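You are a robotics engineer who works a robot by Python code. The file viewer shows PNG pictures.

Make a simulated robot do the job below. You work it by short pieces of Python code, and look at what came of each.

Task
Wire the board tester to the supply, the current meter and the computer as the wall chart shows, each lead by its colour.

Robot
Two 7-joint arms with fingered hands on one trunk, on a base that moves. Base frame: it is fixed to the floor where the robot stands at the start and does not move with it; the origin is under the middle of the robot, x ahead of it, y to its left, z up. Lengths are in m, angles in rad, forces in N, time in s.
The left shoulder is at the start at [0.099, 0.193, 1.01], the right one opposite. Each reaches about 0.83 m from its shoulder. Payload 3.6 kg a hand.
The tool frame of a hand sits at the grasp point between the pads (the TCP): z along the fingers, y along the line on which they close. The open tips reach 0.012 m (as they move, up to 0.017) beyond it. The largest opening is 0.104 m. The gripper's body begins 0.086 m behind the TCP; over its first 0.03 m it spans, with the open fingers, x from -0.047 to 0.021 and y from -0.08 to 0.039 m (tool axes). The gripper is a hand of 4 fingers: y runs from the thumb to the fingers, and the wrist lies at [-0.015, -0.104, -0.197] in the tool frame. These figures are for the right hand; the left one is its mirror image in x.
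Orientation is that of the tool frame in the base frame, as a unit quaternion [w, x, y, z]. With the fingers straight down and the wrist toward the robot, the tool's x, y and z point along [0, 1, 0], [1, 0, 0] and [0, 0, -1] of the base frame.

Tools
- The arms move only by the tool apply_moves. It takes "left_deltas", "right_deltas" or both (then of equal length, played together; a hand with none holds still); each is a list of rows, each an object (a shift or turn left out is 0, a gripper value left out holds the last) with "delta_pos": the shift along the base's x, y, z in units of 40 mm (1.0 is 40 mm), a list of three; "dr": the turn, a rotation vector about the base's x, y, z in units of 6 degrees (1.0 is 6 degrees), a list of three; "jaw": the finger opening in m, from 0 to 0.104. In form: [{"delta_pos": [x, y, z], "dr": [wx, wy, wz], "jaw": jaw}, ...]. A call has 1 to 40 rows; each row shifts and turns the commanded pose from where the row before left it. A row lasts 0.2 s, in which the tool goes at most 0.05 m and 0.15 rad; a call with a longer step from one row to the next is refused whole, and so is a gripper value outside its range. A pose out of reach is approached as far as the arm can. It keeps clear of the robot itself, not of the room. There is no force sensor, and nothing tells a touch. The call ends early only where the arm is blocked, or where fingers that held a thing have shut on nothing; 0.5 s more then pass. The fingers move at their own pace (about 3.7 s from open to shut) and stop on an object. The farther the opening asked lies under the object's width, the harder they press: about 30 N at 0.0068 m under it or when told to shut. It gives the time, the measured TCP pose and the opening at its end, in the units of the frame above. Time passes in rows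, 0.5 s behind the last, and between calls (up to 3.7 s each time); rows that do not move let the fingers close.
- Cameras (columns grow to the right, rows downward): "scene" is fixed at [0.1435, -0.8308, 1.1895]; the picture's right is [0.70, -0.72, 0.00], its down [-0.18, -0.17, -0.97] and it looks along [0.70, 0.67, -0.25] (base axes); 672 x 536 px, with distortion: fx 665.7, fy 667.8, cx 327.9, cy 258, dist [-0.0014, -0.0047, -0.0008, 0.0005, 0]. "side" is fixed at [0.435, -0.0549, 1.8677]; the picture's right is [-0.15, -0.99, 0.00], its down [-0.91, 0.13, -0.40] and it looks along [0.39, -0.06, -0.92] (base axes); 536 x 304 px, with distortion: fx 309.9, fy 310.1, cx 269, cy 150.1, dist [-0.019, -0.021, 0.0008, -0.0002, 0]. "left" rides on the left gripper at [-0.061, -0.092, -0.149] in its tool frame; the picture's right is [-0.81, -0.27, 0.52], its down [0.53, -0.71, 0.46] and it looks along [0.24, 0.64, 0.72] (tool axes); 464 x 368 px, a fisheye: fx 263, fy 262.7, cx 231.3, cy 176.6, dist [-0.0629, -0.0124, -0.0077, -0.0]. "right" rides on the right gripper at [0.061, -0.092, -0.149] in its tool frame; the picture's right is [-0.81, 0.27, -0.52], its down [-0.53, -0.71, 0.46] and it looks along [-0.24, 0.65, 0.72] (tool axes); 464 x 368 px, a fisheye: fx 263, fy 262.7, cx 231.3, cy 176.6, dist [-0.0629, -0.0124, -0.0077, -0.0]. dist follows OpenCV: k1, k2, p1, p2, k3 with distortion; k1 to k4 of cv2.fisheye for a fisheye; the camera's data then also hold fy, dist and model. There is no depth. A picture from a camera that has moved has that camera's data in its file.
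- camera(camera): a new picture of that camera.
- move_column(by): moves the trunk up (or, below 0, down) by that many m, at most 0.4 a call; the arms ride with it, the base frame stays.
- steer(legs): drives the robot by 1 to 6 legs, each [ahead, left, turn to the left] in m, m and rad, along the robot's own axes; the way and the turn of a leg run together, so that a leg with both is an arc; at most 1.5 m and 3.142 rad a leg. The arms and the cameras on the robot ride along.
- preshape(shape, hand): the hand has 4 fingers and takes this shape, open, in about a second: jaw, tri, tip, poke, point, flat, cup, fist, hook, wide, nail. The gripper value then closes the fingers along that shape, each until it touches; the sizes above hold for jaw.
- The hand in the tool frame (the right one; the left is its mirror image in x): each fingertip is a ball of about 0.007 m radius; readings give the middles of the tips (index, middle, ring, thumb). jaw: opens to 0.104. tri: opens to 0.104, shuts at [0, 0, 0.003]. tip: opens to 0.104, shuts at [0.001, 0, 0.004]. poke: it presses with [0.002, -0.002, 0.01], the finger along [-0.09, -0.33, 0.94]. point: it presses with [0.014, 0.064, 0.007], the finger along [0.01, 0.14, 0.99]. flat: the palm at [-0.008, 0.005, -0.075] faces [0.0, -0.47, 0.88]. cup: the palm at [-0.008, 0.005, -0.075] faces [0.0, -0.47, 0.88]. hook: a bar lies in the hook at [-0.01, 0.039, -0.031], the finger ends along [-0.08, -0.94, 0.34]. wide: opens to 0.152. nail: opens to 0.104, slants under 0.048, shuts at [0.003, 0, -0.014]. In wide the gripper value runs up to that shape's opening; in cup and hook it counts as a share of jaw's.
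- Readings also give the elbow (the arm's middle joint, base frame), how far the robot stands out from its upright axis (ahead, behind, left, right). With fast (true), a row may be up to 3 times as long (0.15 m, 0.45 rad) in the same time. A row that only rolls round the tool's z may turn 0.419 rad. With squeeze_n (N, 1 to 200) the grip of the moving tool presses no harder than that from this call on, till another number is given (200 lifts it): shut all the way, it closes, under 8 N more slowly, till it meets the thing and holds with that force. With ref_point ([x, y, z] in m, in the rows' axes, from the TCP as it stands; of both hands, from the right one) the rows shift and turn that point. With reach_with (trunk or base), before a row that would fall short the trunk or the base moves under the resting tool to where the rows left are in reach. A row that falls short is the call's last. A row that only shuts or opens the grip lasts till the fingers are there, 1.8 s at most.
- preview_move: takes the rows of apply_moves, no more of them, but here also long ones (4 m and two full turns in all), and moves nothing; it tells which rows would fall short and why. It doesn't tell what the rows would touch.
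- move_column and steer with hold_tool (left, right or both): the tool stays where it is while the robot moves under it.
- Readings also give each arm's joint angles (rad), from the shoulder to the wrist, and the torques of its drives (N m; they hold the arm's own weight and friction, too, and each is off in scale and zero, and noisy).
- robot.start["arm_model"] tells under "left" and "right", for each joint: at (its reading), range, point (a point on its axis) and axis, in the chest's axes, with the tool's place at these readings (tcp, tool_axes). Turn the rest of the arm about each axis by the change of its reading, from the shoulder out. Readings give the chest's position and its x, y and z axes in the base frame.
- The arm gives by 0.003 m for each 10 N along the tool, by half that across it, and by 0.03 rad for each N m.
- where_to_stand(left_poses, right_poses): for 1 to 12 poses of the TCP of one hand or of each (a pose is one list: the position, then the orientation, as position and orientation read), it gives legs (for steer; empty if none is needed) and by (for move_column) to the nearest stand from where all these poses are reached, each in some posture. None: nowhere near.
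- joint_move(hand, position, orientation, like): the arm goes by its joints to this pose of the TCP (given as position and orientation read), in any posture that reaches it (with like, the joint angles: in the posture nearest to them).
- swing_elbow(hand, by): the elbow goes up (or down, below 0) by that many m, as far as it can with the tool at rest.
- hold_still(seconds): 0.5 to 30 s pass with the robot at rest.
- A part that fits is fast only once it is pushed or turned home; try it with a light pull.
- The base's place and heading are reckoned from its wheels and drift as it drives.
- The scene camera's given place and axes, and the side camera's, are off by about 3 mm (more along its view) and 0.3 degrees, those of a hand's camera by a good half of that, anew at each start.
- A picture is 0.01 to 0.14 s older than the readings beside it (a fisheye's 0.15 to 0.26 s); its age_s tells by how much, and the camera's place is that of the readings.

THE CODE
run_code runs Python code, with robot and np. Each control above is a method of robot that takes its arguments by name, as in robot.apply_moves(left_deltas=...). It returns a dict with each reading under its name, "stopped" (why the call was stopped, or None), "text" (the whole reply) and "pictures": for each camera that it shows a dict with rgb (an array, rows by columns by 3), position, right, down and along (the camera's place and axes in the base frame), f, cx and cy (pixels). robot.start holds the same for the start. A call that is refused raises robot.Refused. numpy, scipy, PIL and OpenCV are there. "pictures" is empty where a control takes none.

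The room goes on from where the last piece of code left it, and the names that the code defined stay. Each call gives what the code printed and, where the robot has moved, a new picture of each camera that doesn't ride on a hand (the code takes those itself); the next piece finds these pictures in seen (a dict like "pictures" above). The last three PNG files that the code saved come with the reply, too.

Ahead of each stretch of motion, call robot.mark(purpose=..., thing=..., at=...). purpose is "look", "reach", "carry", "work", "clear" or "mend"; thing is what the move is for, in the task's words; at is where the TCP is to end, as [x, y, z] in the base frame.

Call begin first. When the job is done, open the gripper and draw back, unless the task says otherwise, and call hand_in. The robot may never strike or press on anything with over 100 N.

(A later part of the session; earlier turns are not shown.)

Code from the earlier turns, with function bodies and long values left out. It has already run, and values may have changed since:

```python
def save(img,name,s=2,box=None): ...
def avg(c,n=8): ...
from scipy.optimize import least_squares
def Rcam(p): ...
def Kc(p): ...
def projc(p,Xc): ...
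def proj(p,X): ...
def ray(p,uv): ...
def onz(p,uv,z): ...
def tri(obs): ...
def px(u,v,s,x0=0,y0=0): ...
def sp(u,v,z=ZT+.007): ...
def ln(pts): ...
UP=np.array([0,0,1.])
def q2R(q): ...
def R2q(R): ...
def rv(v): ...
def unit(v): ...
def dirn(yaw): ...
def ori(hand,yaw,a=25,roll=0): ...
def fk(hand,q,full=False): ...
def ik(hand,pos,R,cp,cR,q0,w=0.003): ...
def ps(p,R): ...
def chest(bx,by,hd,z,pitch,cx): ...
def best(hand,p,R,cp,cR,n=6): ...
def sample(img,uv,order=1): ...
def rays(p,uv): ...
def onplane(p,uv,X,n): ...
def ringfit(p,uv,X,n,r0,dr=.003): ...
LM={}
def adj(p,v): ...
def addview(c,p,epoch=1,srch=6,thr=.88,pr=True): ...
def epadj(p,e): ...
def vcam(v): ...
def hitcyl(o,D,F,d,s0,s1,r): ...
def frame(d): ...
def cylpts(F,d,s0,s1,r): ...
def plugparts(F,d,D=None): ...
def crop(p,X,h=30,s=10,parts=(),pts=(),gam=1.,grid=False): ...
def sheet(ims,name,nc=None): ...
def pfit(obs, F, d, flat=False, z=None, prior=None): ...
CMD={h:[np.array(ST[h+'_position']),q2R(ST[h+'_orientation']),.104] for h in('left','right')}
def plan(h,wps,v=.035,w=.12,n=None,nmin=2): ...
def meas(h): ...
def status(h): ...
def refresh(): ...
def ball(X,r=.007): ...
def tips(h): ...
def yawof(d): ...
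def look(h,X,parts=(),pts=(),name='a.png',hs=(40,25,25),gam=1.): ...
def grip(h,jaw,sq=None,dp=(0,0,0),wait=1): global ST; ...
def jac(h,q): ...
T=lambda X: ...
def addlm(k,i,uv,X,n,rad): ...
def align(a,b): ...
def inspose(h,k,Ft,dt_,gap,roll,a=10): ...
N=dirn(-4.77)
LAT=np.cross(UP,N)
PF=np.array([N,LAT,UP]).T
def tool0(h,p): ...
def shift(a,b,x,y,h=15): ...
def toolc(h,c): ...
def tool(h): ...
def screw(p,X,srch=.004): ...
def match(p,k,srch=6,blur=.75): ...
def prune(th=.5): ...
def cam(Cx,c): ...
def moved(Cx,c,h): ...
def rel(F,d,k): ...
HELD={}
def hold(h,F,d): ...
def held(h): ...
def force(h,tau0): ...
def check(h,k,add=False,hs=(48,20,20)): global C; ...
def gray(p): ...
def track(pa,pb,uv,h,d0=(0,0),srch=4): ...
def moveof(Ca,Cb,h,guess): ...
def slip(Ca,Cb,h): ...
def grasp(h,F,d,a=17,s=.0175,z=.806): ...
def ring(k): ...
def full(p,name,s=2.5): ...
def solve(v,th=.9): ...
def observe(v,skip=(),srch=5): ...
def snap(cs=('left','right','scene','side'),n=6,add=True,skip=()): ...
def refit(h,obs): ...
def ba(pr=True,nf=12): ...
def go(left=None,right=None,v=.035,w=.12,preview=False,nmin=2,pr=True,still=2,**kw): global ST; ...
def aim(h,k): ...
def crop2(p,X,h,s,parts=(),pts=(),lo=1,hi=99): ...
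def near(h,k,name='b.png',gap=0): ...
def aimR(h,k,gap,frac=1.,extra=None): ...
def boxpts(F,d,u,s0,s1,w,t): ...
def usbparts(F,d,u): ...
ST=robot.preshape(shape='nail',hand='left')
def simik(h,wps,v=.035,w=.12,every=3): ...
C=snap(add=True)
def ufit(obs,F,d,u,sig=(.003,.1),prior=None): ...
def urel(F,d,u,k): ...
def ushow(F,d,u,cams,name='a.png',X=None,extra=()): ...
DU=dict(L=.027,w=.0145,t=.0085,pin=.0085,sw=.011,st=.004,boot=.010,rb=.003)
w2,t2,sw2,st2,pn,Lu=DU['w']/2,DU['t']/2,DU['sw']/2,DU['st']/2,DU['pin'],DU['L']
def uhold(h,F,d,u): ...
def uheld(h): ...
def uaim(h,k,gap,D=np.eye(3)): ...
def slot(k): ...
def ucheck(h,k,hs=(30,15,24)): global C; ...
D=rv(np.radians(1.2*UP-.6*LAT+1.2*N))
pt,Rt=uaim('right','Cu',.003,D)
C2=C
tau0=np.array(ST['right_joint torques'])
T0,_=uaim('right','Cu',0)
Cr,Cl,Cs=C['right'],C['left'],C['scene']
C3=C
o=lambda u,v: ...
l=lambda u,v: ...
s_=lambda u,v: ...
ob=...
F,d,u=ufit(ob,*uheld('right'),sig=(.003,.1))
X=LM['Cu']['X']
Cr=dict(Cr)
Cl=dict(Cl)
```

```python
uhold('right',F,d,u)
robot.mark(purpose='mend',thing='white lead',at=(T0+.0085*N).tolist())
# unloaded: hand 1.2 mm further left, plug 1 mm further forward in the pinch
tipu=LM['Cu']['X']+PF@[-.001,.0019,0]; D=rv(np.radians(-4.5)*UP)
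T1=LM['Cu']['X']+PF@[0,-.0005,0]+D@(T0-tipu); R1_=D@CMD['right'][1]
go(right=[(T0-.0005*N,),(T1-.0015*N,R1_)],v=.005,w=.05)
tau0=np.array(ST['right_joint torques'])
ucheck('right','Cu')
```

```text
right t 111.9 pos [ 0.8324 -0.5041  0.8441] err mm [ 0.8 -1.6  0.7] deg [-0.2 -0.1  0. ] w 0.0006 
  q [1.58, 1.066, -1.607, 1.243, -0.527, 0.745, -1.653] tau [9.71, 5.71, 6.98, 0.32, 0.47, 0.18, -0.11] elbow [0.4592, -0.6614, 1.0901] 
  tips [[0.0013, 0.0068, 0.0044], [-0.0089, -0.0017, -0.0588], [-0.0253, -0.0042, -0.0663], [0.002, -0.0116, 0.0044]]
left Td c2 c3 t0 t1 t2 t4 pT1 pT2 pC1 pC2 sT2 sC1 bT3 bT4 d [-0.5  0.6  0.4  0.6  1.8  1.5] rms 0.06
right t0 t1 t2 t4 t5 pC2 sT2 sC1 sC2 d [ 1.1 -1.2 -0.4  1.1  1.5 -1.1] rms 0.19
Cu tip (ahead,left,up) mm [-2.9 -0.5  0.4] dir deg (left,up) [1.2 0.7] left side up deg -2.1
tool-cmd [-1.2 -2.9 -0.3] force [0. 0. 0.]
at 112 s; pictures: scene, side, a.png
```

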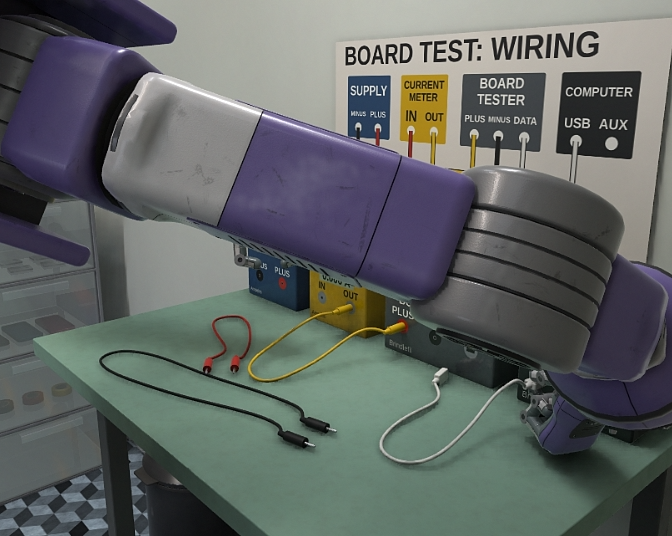

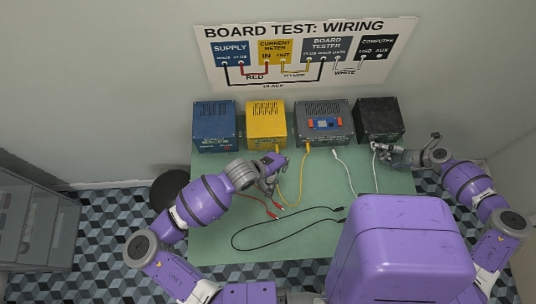

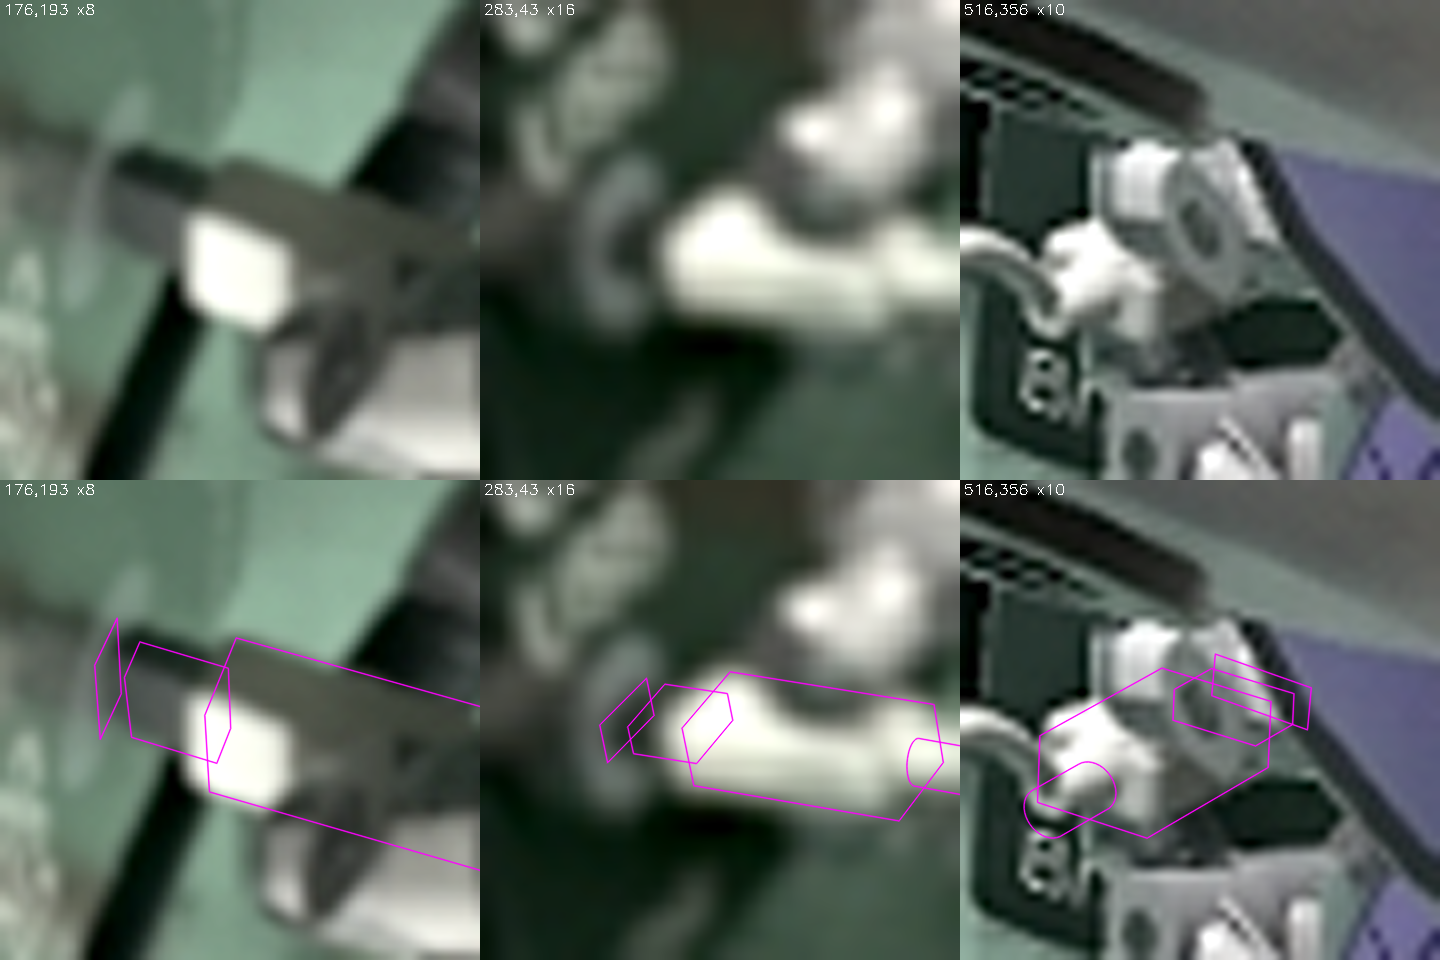

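```python
def uedges(D,spec):
    L,w,t,pn,sw,st=D; out=[]
    for part,kind,a,b,rng_ in spec:
        hw,ht=(w/2,t/2) if part=='b' else (sw/2,st/2)
        for f in np.linspace(rng_[0],rng_[1],5):
            if kind=='long': out.append(((-f*L if part=='b' else f*pn),a*hw,b*ht,1,0,0))
            elif kind=='wide': out.append(((-a*L if part=='b' else pn),f*hw,b*ht,0,1,0))
            else: out.append(((-a*L if part=='b' else pn),b*hw,f*ht,0,0,1))
    return np.array(out)
def efit(views,F,d,u,free=.0005):
    R0=np.array([d,u,np.cross(d,u)]).T; D0=np.array([DU[k] for k in('L','w','t','pin','sw','st')]); x=np.zeros(12)
    g=lambda x:(F+x[:3],R0@rv(x[3:6]),D0+x[6:])
    for it,sr in enumerate((2.5,1.5,1.2)):
        G,R,D=g(x); M=[]
        for p,spec in views:
            E=uedges(D,spec); X=G+E[:,:3]@R.T; a=proj(p,X); t=proj(p,X+.001*E[:,3:]@R.T)-a; t/=np.linalg.norm(t,axis=1)[:,None]; n=t[:,::-1]*[1,-1]
            k=min(1,p['f']/np.linalg.norm(G-p['position'])/900); o=np.linspace(-sr,sr,31)*k
            U=a[:,None]+o[None,:,None]*n[:,None]; im=255*(p['rgb']/255.)**1.5
            gr=np.linalg.norm(sample(im,U+.4*n[:,None],3)-sample(im,U-.4*n[:,None],3),axis=2); j=gr.argmax(1)
            M.append((a+o[j][:,None]*n,n,((j>0)&(j<30))*np.minimum(1,gr.max(1)/4)))
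        def f(x):
            G,R,D=g(x); r=[((proj(p,G+uedges(D,spec)[:,:3]@R.T)-m[0])*m[1]).sum(1)*m[2]/.3 for (p,spec),m in zip(views,M)]
            e=np.concatenate(r); return np.r_[np.sign(e)*np.sqrt(2*np.log1p(e*e/2))*.6,x[:3]/.002,x[3:6]/.05,x[6:]/free]
        s=least_squares(f,x+1e-6,x_scale=1e-3); x=s.x
    G,R,D=g(x); print('dims',np.round(D*1e3,1),'sd',np.round(np.sqrt(np.diag(np.linalg.inv(s.jac.T@s.jac)))[:6]*1e3,1),'edge res',np.round(s.fun[:-12].reshape(-1,5).mean(1)*.5,1))
    return G,R[:,0],R[:,1],D
E_own=[('b','long',-1,-1,(.08,.33)),('b','long',-1,1,(.05,.25)),('b','long',1,1,(.07,.2)),('b','wide',0,1,(-.6,.6)),('s','long',-1,-1,(.3,.8)),('s','long',-1,1,(.2,.8)),('s','long',1,1,(.35,.8)),('s','wide',0,1,(-.6,.6)),('s','thick',0,-1,(-.4,.4))]
E_l=[('b','long',1,-1,(.15,.85)),('b','long',-1,1,(.06,.12)),('b','wide',0,1,(-.6,.6)),('b','thick',0,1,(-.4,.4)),('b','thick',1,1,(-.6,-.1))]
E_s=[('b','thick',1,-1,(-.6,.6)),('b','wide',1,-1,(-.8,-.3)),('b','thick',1,1,(.3,.7)),('b','long',1,1,(.05,.25)),('b','long',-1,-1,(.3,.7))]
F,d,u=uheld('right'); F=F+.0016*d
Cr,Cl,Cs=C['right'],C['left'],C['scene']
F,d,u,D=efit([(Cr,E_own),(Cl,E_l),(Cs,E_s)],F,d,u); urel(F,d,u,'Cu')
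for Cx,nm in((C2,'before'),(C3,'blocked')):
    c=Cx['right']; R=Rcam(c); G=c['position']+R@HELD['right'][0]+(PF@[.0018,-.0015,0] if nm=='before' else 0)
    o=efit([(Cx['right'],E_own),(Cx['left'],E_l),(Cx['scene'],E_s)],G,N if nm=='before' else R@HELD['right'][1],LAT if nm=='before' else R@HELD['right'][2]); print(nm,end=' '); urel(*o[:3],'Cu')
X=LM['Cu']['X']
sheet([crop2(c,X-.003*N,h,s,pp,hi=97) for pp in((),usbparts(F,d,u)[:2]+[slot('Cu'),ring('Cu')]) for c,h,s in((Cr,22,15),(Cl,15,22))],'a.png',2)
```

```text
dims [27.3 14.6  7.9  9.2 11.3  4.5] sd [ 0.2  0.4  0.2 17.  13.  14.4] edge res [-0.1  0.1 -0.  -0.1  0.1  0.1 -0.   0.5 -0.1 -0.  -0.1  0.1 -0.   0.2  0.   0.1 -0.1 -0.2 -0.1]
Cu tip (ahead,left,up) mm [-1.2 -0.6 -0.8] dir deg (left,up) [ 0.  -3.2] left side up deg 2.7
dims [27.5 14.7  7.9  9.2 11.3  4.3] sd [ 0.2  0.4  0.2 17.3 13.9 14. ] edge res [-0.   0.1 -0.  -0.   0.1  0.  -0.2 -0.   0.1 -0.1  0.  -0.   0.1  0.2 -0.   0.1 -0.2  0.1 -0.1]
before Cu tip (ahead,left,up) mm [-3.3  1.  -0.9] dir deg (left,up) [ 1.2 -2.6] left side up deg 2.3
dims [27.1 14.5  8.1  8.2 11.1  4.5] sd [ 0.2  0.3  0.2 16.9 13.6 14.1] edge res [-0.2  0.1  0.   0.2  0.1  0.  -0.1  0.4 -0.2 -0.1 -0.1 -0.1  0.2  0.1  0.  -0.   0.  -0.1  0.1]
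blocked Cu tip (ahead,left,up) mm [-0.3  1.5 -0.3] dir deg (left,up) [6.3 0.3] left side up deg 1.9
at 112 s; pictures: a.png
```

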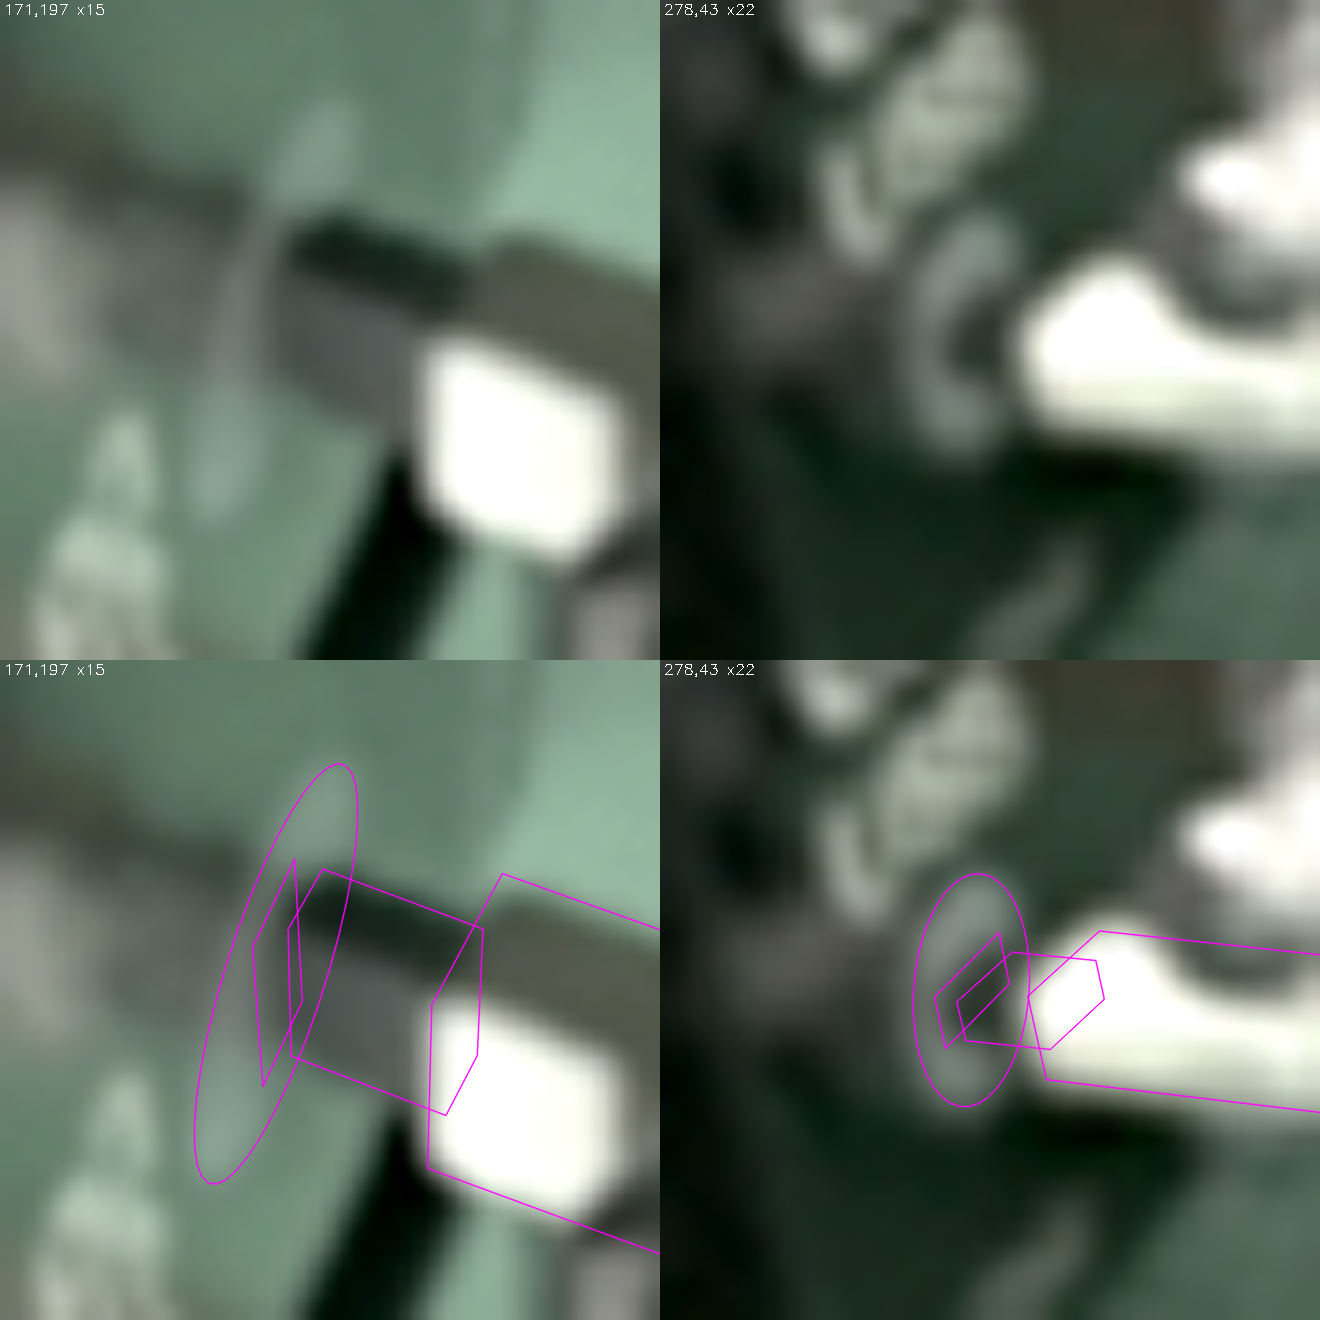

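```python
DU.update(L=.0273,w=.0146,t=.008,pin=.009,sw=.0114,st=.0044)
uhold('right',F,d,u); C2=C
T0,R0_=uaim('right','Cu',0,rv(np.radians(-1.8*LAT-1.5*N))); T0=T0+PF@[0,-.0003,0]
robot.mark(purpose='work',thing='white lead',at=(T0+.009*N).tolist())
go(right=[(T0-.001*N,R0_),(T0+.0035*N,)],v=.002,w=.03)
ucheck('right','Cu')
def ue(h='right',k='Cu',back=0):
    F,d,u=uheld(h); o=efit([(C['right'],E_own[:7]),(C['left'],E_l),(C['scene'],E_s)],F-back*d,d,u,.0002); urel(*o[:3],k); return o[:3]
F,d,u=ue(back=.0005)
```

```text
right t 114.4 pos [ 0.837  -0.5038  0.845 ] err mm [ 1.2 -1.2  1.6] deg [ 0.   0.1 -0.3] w 0.0006 
  q [1.583, 1.066, -1.606, 1.253, -0.546, 0.707, -1.656] tau [9.63, 5.75, 7.08, 0.93, 0.48, 0.05, -0.18] elbow [0.4606, -0.661, 1.0915] 
  tips [[0.0009, 0.0078, 0.0052], [-0.0093, -0.0032, -0.0588], [-0.0253, -0.0042, -0.0663], [0.0002, -0.0116, 0.0036]]
left Td c2 c3 t0 t1 t2 t4 pT1 pT2 pC1 pC2 sC1 bT3 bT4 d [-0.6  0.5  0.4  0.5  1.9  1.6] rms 0.07
right t0 t1 t2 t4 t5 pC2 sT2 sC1 sC2 d [-0.8 -0.2 -0.8  0.5 -0.1  0.2] rms 0.19
Cu tip (ahead,left,up) mm [ 5.  -0.7  0.4] dir deg (left,up) [-0.5 -1.5] left side up deg 1.3
tool-cmd [ 0.3 -3.1  0.1] force [-0.7 -0.9  0.2]
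dims [27.3 14.6  7.9  9.  11.4  4.5] sd [ 0.2  0.3  0.2 16.1 14.4 13.6] edge res [ 0.1  0.2  0.1  0.  -0.  -0.1 -0.2 -0.2 -0.   0.1  0.2  0.1 -0.1  0.3 -0.1  0.  -0.1]
Cu tip (ahead,left,up) mm [ 1.3  0.4 -0. ] dir deg (left,up) [ 0.2 -1.5] left side up deg 2.4
at 114 s; pictures: scene, side, a.png
```

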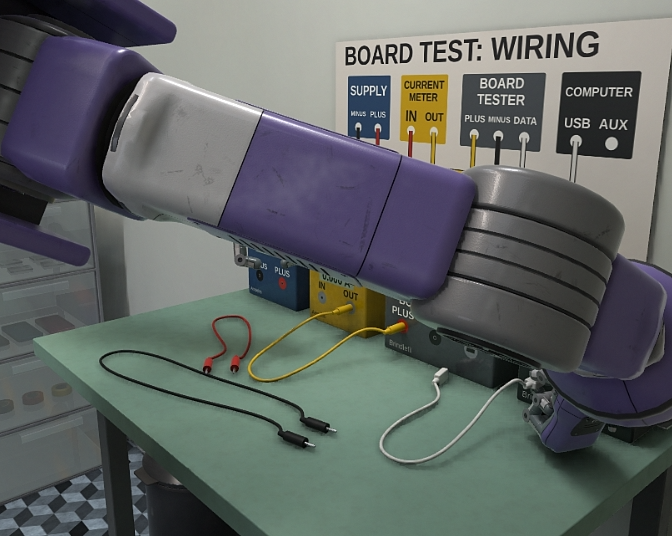

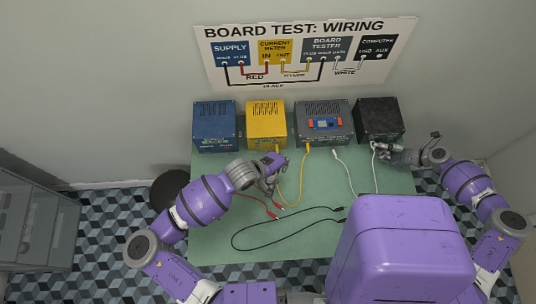

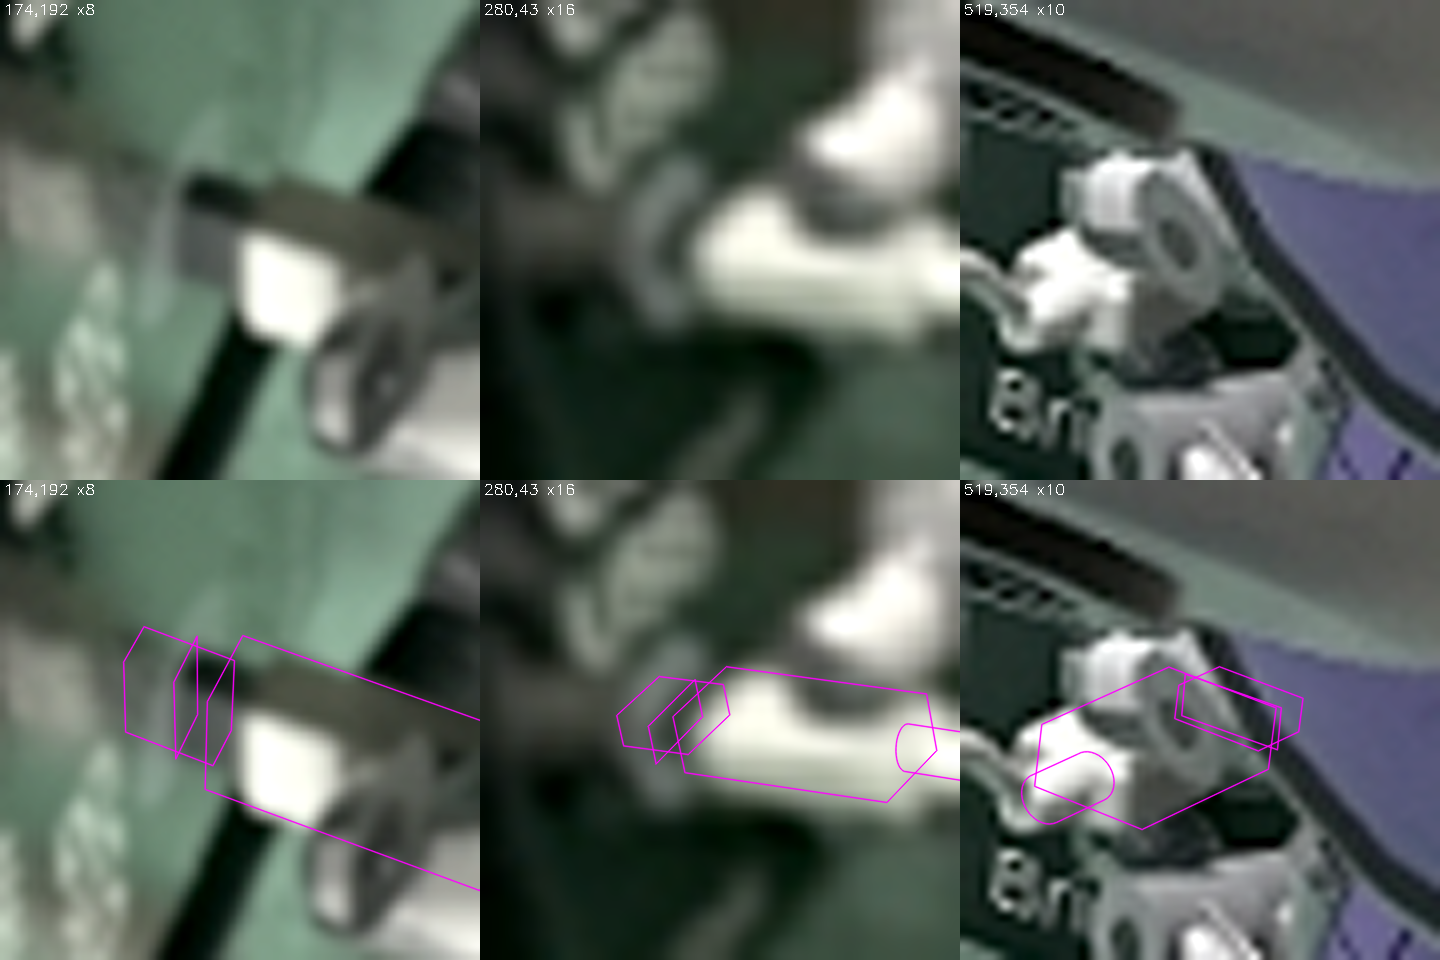

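```python
uhold('right',F,d,u); C3=C
go(right=[(T0+.0105*N,)],v=.003)
ucheck('right','Cu'); F,d,u=ue(back=.001)
```

```text
right t 115.9 pos [ 0.8391 -0.5045  0.8442] err mm [-3.7 -1.4  0.8] deg [-0.1  0.2 -0.1] w 0.0 
  q [1.583, 1.049, -1.602, 1.225, -0.548, 0.724, -1.66] tau [11.96, 4.68, 9.26, 0.28, 0.86, -0.79, 0.17] elbow [0.4659, -0.6581, 1.0905] 
  tips [[0.0015, 0.0073, 0.0042], [-0.0093, -0.0032, -0.0588], [-0.0253, -0.0042, -0.0663], [0.0026, -0.0111, 0.0036]]
left Td c2 c3 t0 t1 t2 t4 pT1 pT2 pC1 pC2 sC1 bT3 bT4 d [-0.2  0.3  0.   0.2 -0.4  1.1] rms 0.07
right t0 t1 t2 t4 t5 pC2 sT2 sC1 sC2 d [ 0.3 -0.2 -0.3 -0.2 -0.1 -1.9] rms 0.20
Cu tip (ahead,left,up) mm [ 3.9  0.5 -0.8] dir deg (left,up) [ 0.5 -1.6] left side up deg 2.4
tool-cmd [-4.  -3.  -0.6] force [-6.5 -1.7 -0. ]
dims [27.3 14.6  8.   9.  11.4  4.4] sd [ 0.2  0.5  0.3 17.  15.3 17.1] edge res [ 0.1 -0.1  0.2  0.  -0.   0.  -0.1  0.  -0.2  0.   0.3 -0.1  0.  -0.  -0.1 -0.3  0. ]
Cu tip (ahead,left,up) mm [ 3.3  0.7 -0.4] dir deg (left,up) [ 1.6 -1.2] left side up deg 2.7
at 116 s; pictures: scene, side, a.png
```

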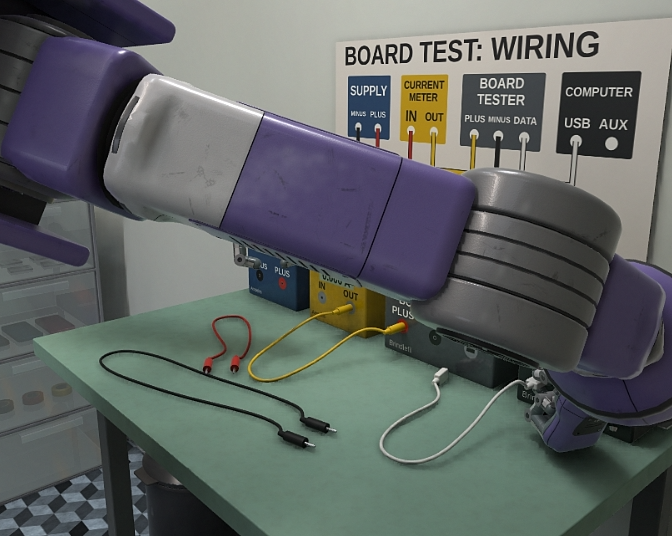

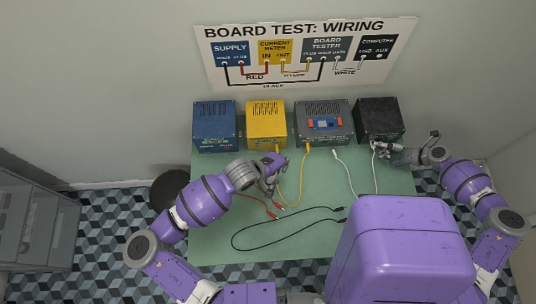

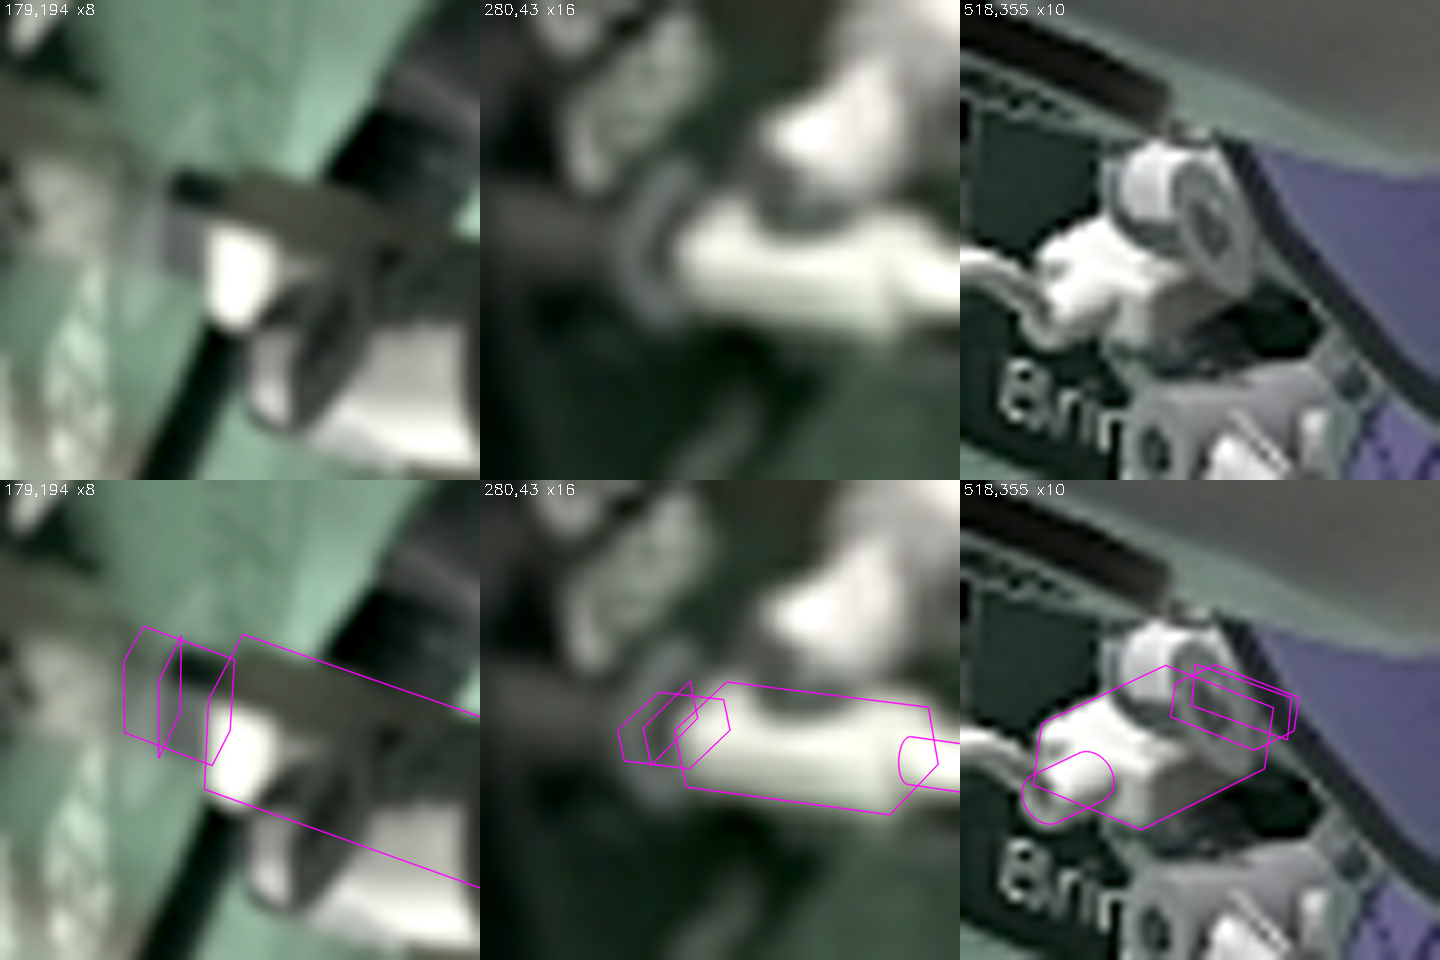

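```python
uhold('right',F,d,u); C4=C
T0=T0+PF@[0,.0002,.0003]
go(right=[(T0+.0185*N,)],v=.003,squeeze_n=30)
ucheck('right','Cu'); F,d,u=ue(back=.001)
```

```text
right t 117.4 pos [ 0.8471 -0.5058  0.8427] err mm [-3.7 -2.2 -1. ] deg [-0.1  0.3  0.2] w 0.0001 
  q [1.587, 1.026, -1.597, 1.185, -0.548, 0.745, -1.662] tau [13.21, 3.88, 10.5, -0.17, 1.05, -1.34, 0.32] elbow [0.4718, -0.655, 1.0894] 
  tips [[0.0015, 0.0073, 0.0042], [-0.0093, -0.0032, -0.0588], [-0.0253, -0.0042, -0.0663], [-0.0001, -0.0094, 0.0031]]
left Td c2 c3 t0 t1 t2 t4 pT1 pT2 pC2 sC1 bT3 bT4 d [-0.   0.3  0.1  0.  -0.8  1. ] rms 0.05
right t0 t1 t2 t4 t5 sT2 sC1 sC2 d [ 1.5 -0.5 -0.4  0.8  1.1 -0.9] rms 0.21
Cu tip (ahead,left,up) mm [ 9.6  1.  -1.1] dir deg (left,up) [ 1.8 -1.4] left side up deg 2.7
tool-cmd [-5.6 -3.  -1.6] force [-10.1  -2.2   0.1]
dims [27.3 14.7  8.   9.  11.4  4.5] sd [ 0.2  0.5  0.3 19.5 18.6 18.2] edge res [ 0.1  0.1  0.1 -0.1  0.1 -0.4 -0.  -0.   0.   0.2  0.1 -0.   0.2 -0.1 -0.1 -0.2  0.1]
Cu tip (ahead,left,up) mm [ 8.5  1.1 -0.6] dir deg (left,up) [2.3 1.5] left side up deg 1.3
at 117 s; pictures: scene, side, a.png
```

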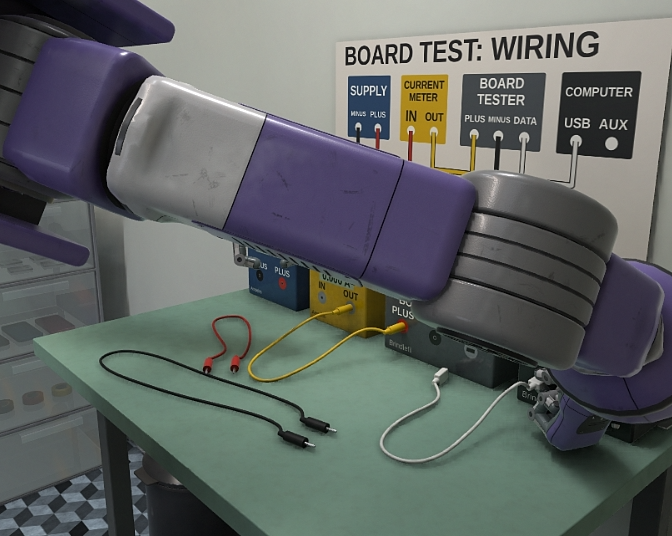

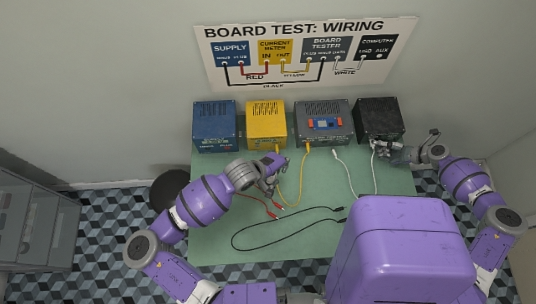

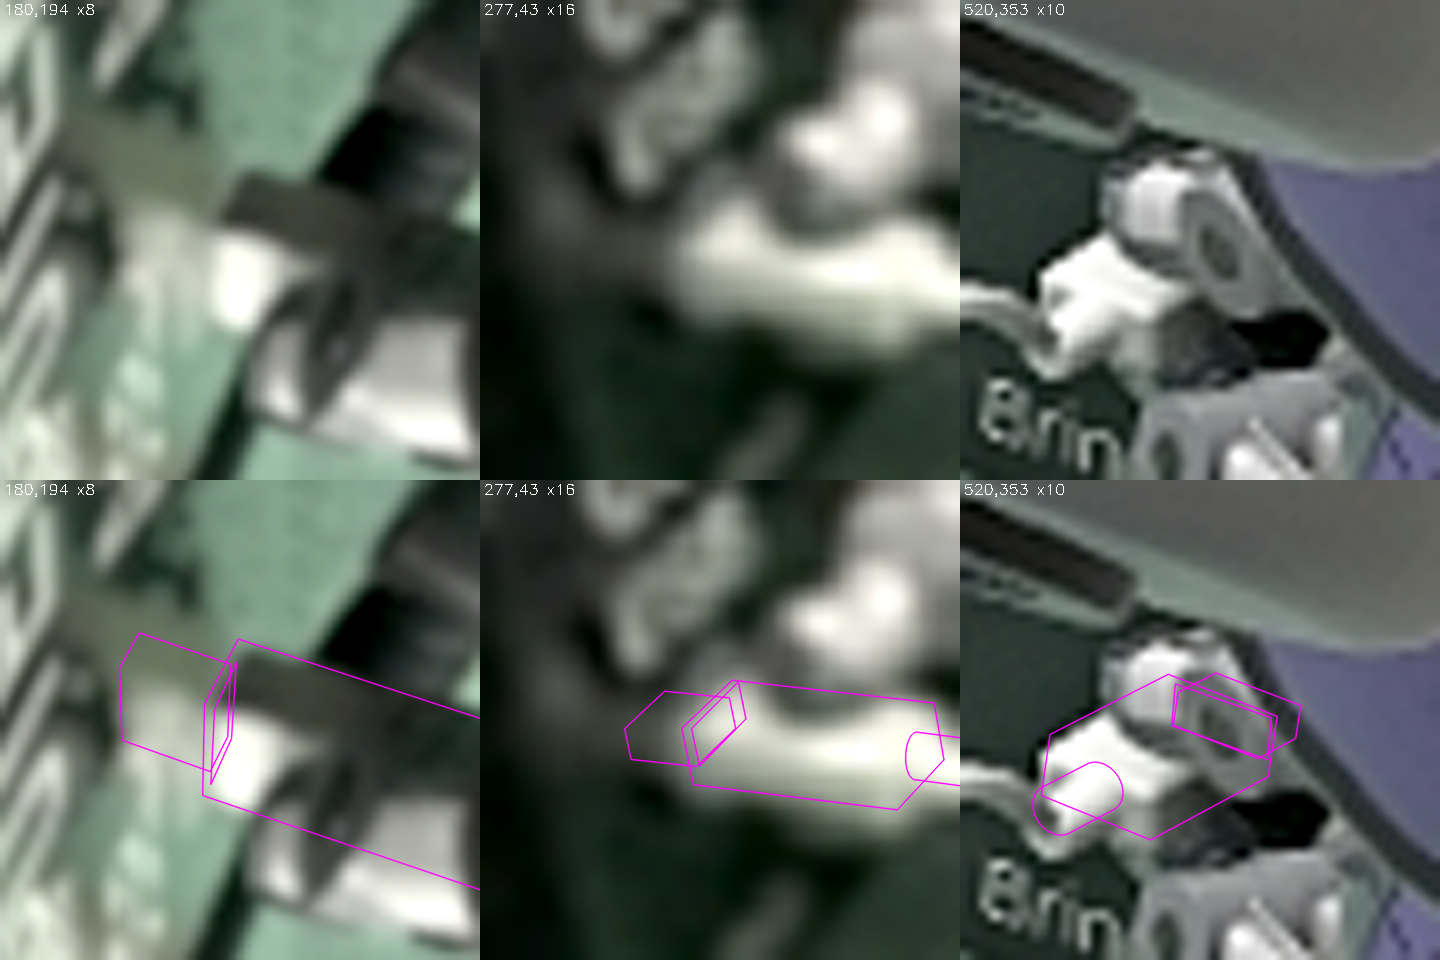

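```python
uhold('right',F,d,u); T0=T0+PF@[0,0,.001]
go(right=[(T0+.0215*N,)],v=.003,still=1)
ucheck('right','Cu'); F,d,u=ue(back=.0003); uhold('right',F,d,u)
go(right=[(T0+.0095*N,)],v=.005,still=1)
ucheck('right','Cu'); F,d,u=ue(back=-.0015)
X=onz(C['scene'],np.array([441,375.]),.806); print(X)
sheet([crop2(C['scene'],X,20,15),crop2(C['left'],X,20,15),crop2(C['side'],X,12,25),crop2(C['right'],X,30,10)],'b.png',2)
```

```text
right t 118.5 pos [ 0.8472 -0.5042  0.8437] err mm [-6.6 -0.3 -1. ] deg [0.  0.4 0.3] w 0.0001 
  q [1.587, 1.018, -1.595, 1.171, -0.548, 0.757, -1.663] tau [14.31, 3.78, 11.9, -1.32, 1.28, -2.27, 0.63] elbow [0.4728, -0.6559, 1.0865] 
  tips [[0.0015, 0.0073, 0.0042], [-0.0093, -0.0032, -0.0588], [-0.0253, -0.0042, -0.0663], [-0.0001, -0.0094, 0.0031]]
left Td c2 c3 t0 t1 t2 t4 pT1 pT2 pC2 sT2 sC1 bT3 bT4 d [-0.5  0.5 -0.6  0.9 -0.5  0.8] rms 0.05
right t0 t1 t2 t4 t5 sT2 sC1 sC2 d [ 1.1 -0.1 -1.  -0.7 -0.8  0.2] rms 0.25
Cu tip (ahead,left,up) mm [ 9.1  1.3 -0.6] dir deg (left,up) [2.5 1.5] left side up deg 1.3
tool-cmd [-8.1 -2.9 -2.6] force [-15.3  -1.7   0.9]
dims [27.3 14.6  7.9  9.  11.4  4.5] sd [ 0.2  0.5  0.3 19.8 17.2 18.1] edge res [-0.   0.1  0.3 -0.   0.  -0.  -0.2  0.   0.   0.2  0.   0.   0.   0.1 -0.1 -0.   0.1]
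Cu tip (ahead,left,up) mm [ 8.4  0.8 -0.1] dir deg (left,up) [1.6 2.7] left side up deg 1.1
right t 120.2 pos [ 0.8441 -0.5041  0.8451] err mm [ 2.3 -1.2  0.4] deg [-0.1  0.  -0.2] w 0.0002 
  q [1.611, 1.044, -1.642, 1.222, -0.515, 0.714, -1.676] tau [9.9, 5.74, 6.8, 0.76, 0.46, 0.5, -0.18] elbow [0.4679, -0.6607, 1.0941] 
  tips [[0.0015, 0.0073, 0.0042], [-0.0097, -0.0027, -0.06], [-0.0254, -0.0035, -0.0669], [0.0037, -0.0101, 0.0029]]
left Td c2 c3 t0 t1 t2 t4 pT1 pT2 pC1 sT2 sC1 bT3 bT4 d [-0.4  0.4 -0.4  2.  -0.3  0.2] rms 0.05
right t0 t1 t2 t4 t5 pC2 sT2 sC1 sC2 d [-0.5 -0.3 -1.  -0.4 -1.2 -1.3] rms 0.16
Cu tip (ahead,left,up) mm [5.3 1.  2. ] dir deg (left,up) [1.1 3. ] left side up deg 1.0
tool-cmd [ 0.8 -2.4 -0.7] force [ 1.7 -0.2 -0.9]
dims [27.4 14.6  7.9  9.  11.4  4.5] sd [ 0.2  0.5  0.3 26.8 19.8 18.5] edge res [ 0.2  0.2  0.3 -0.  -0.1 -0.  -0.3  0.1  0.   0.2 -0.3  0.2 -0.  -0.   0.   0.  -0.4]
Cu tip (ahead,left,up) mm [8.3 0.4 1.4] dir deg (left,up) [0.7 2.1] left side up deg 4.5
[ 0.8459 -0.3605  0.806 ]
at 120 s; pictures: scene, side, a.png, b.png
```

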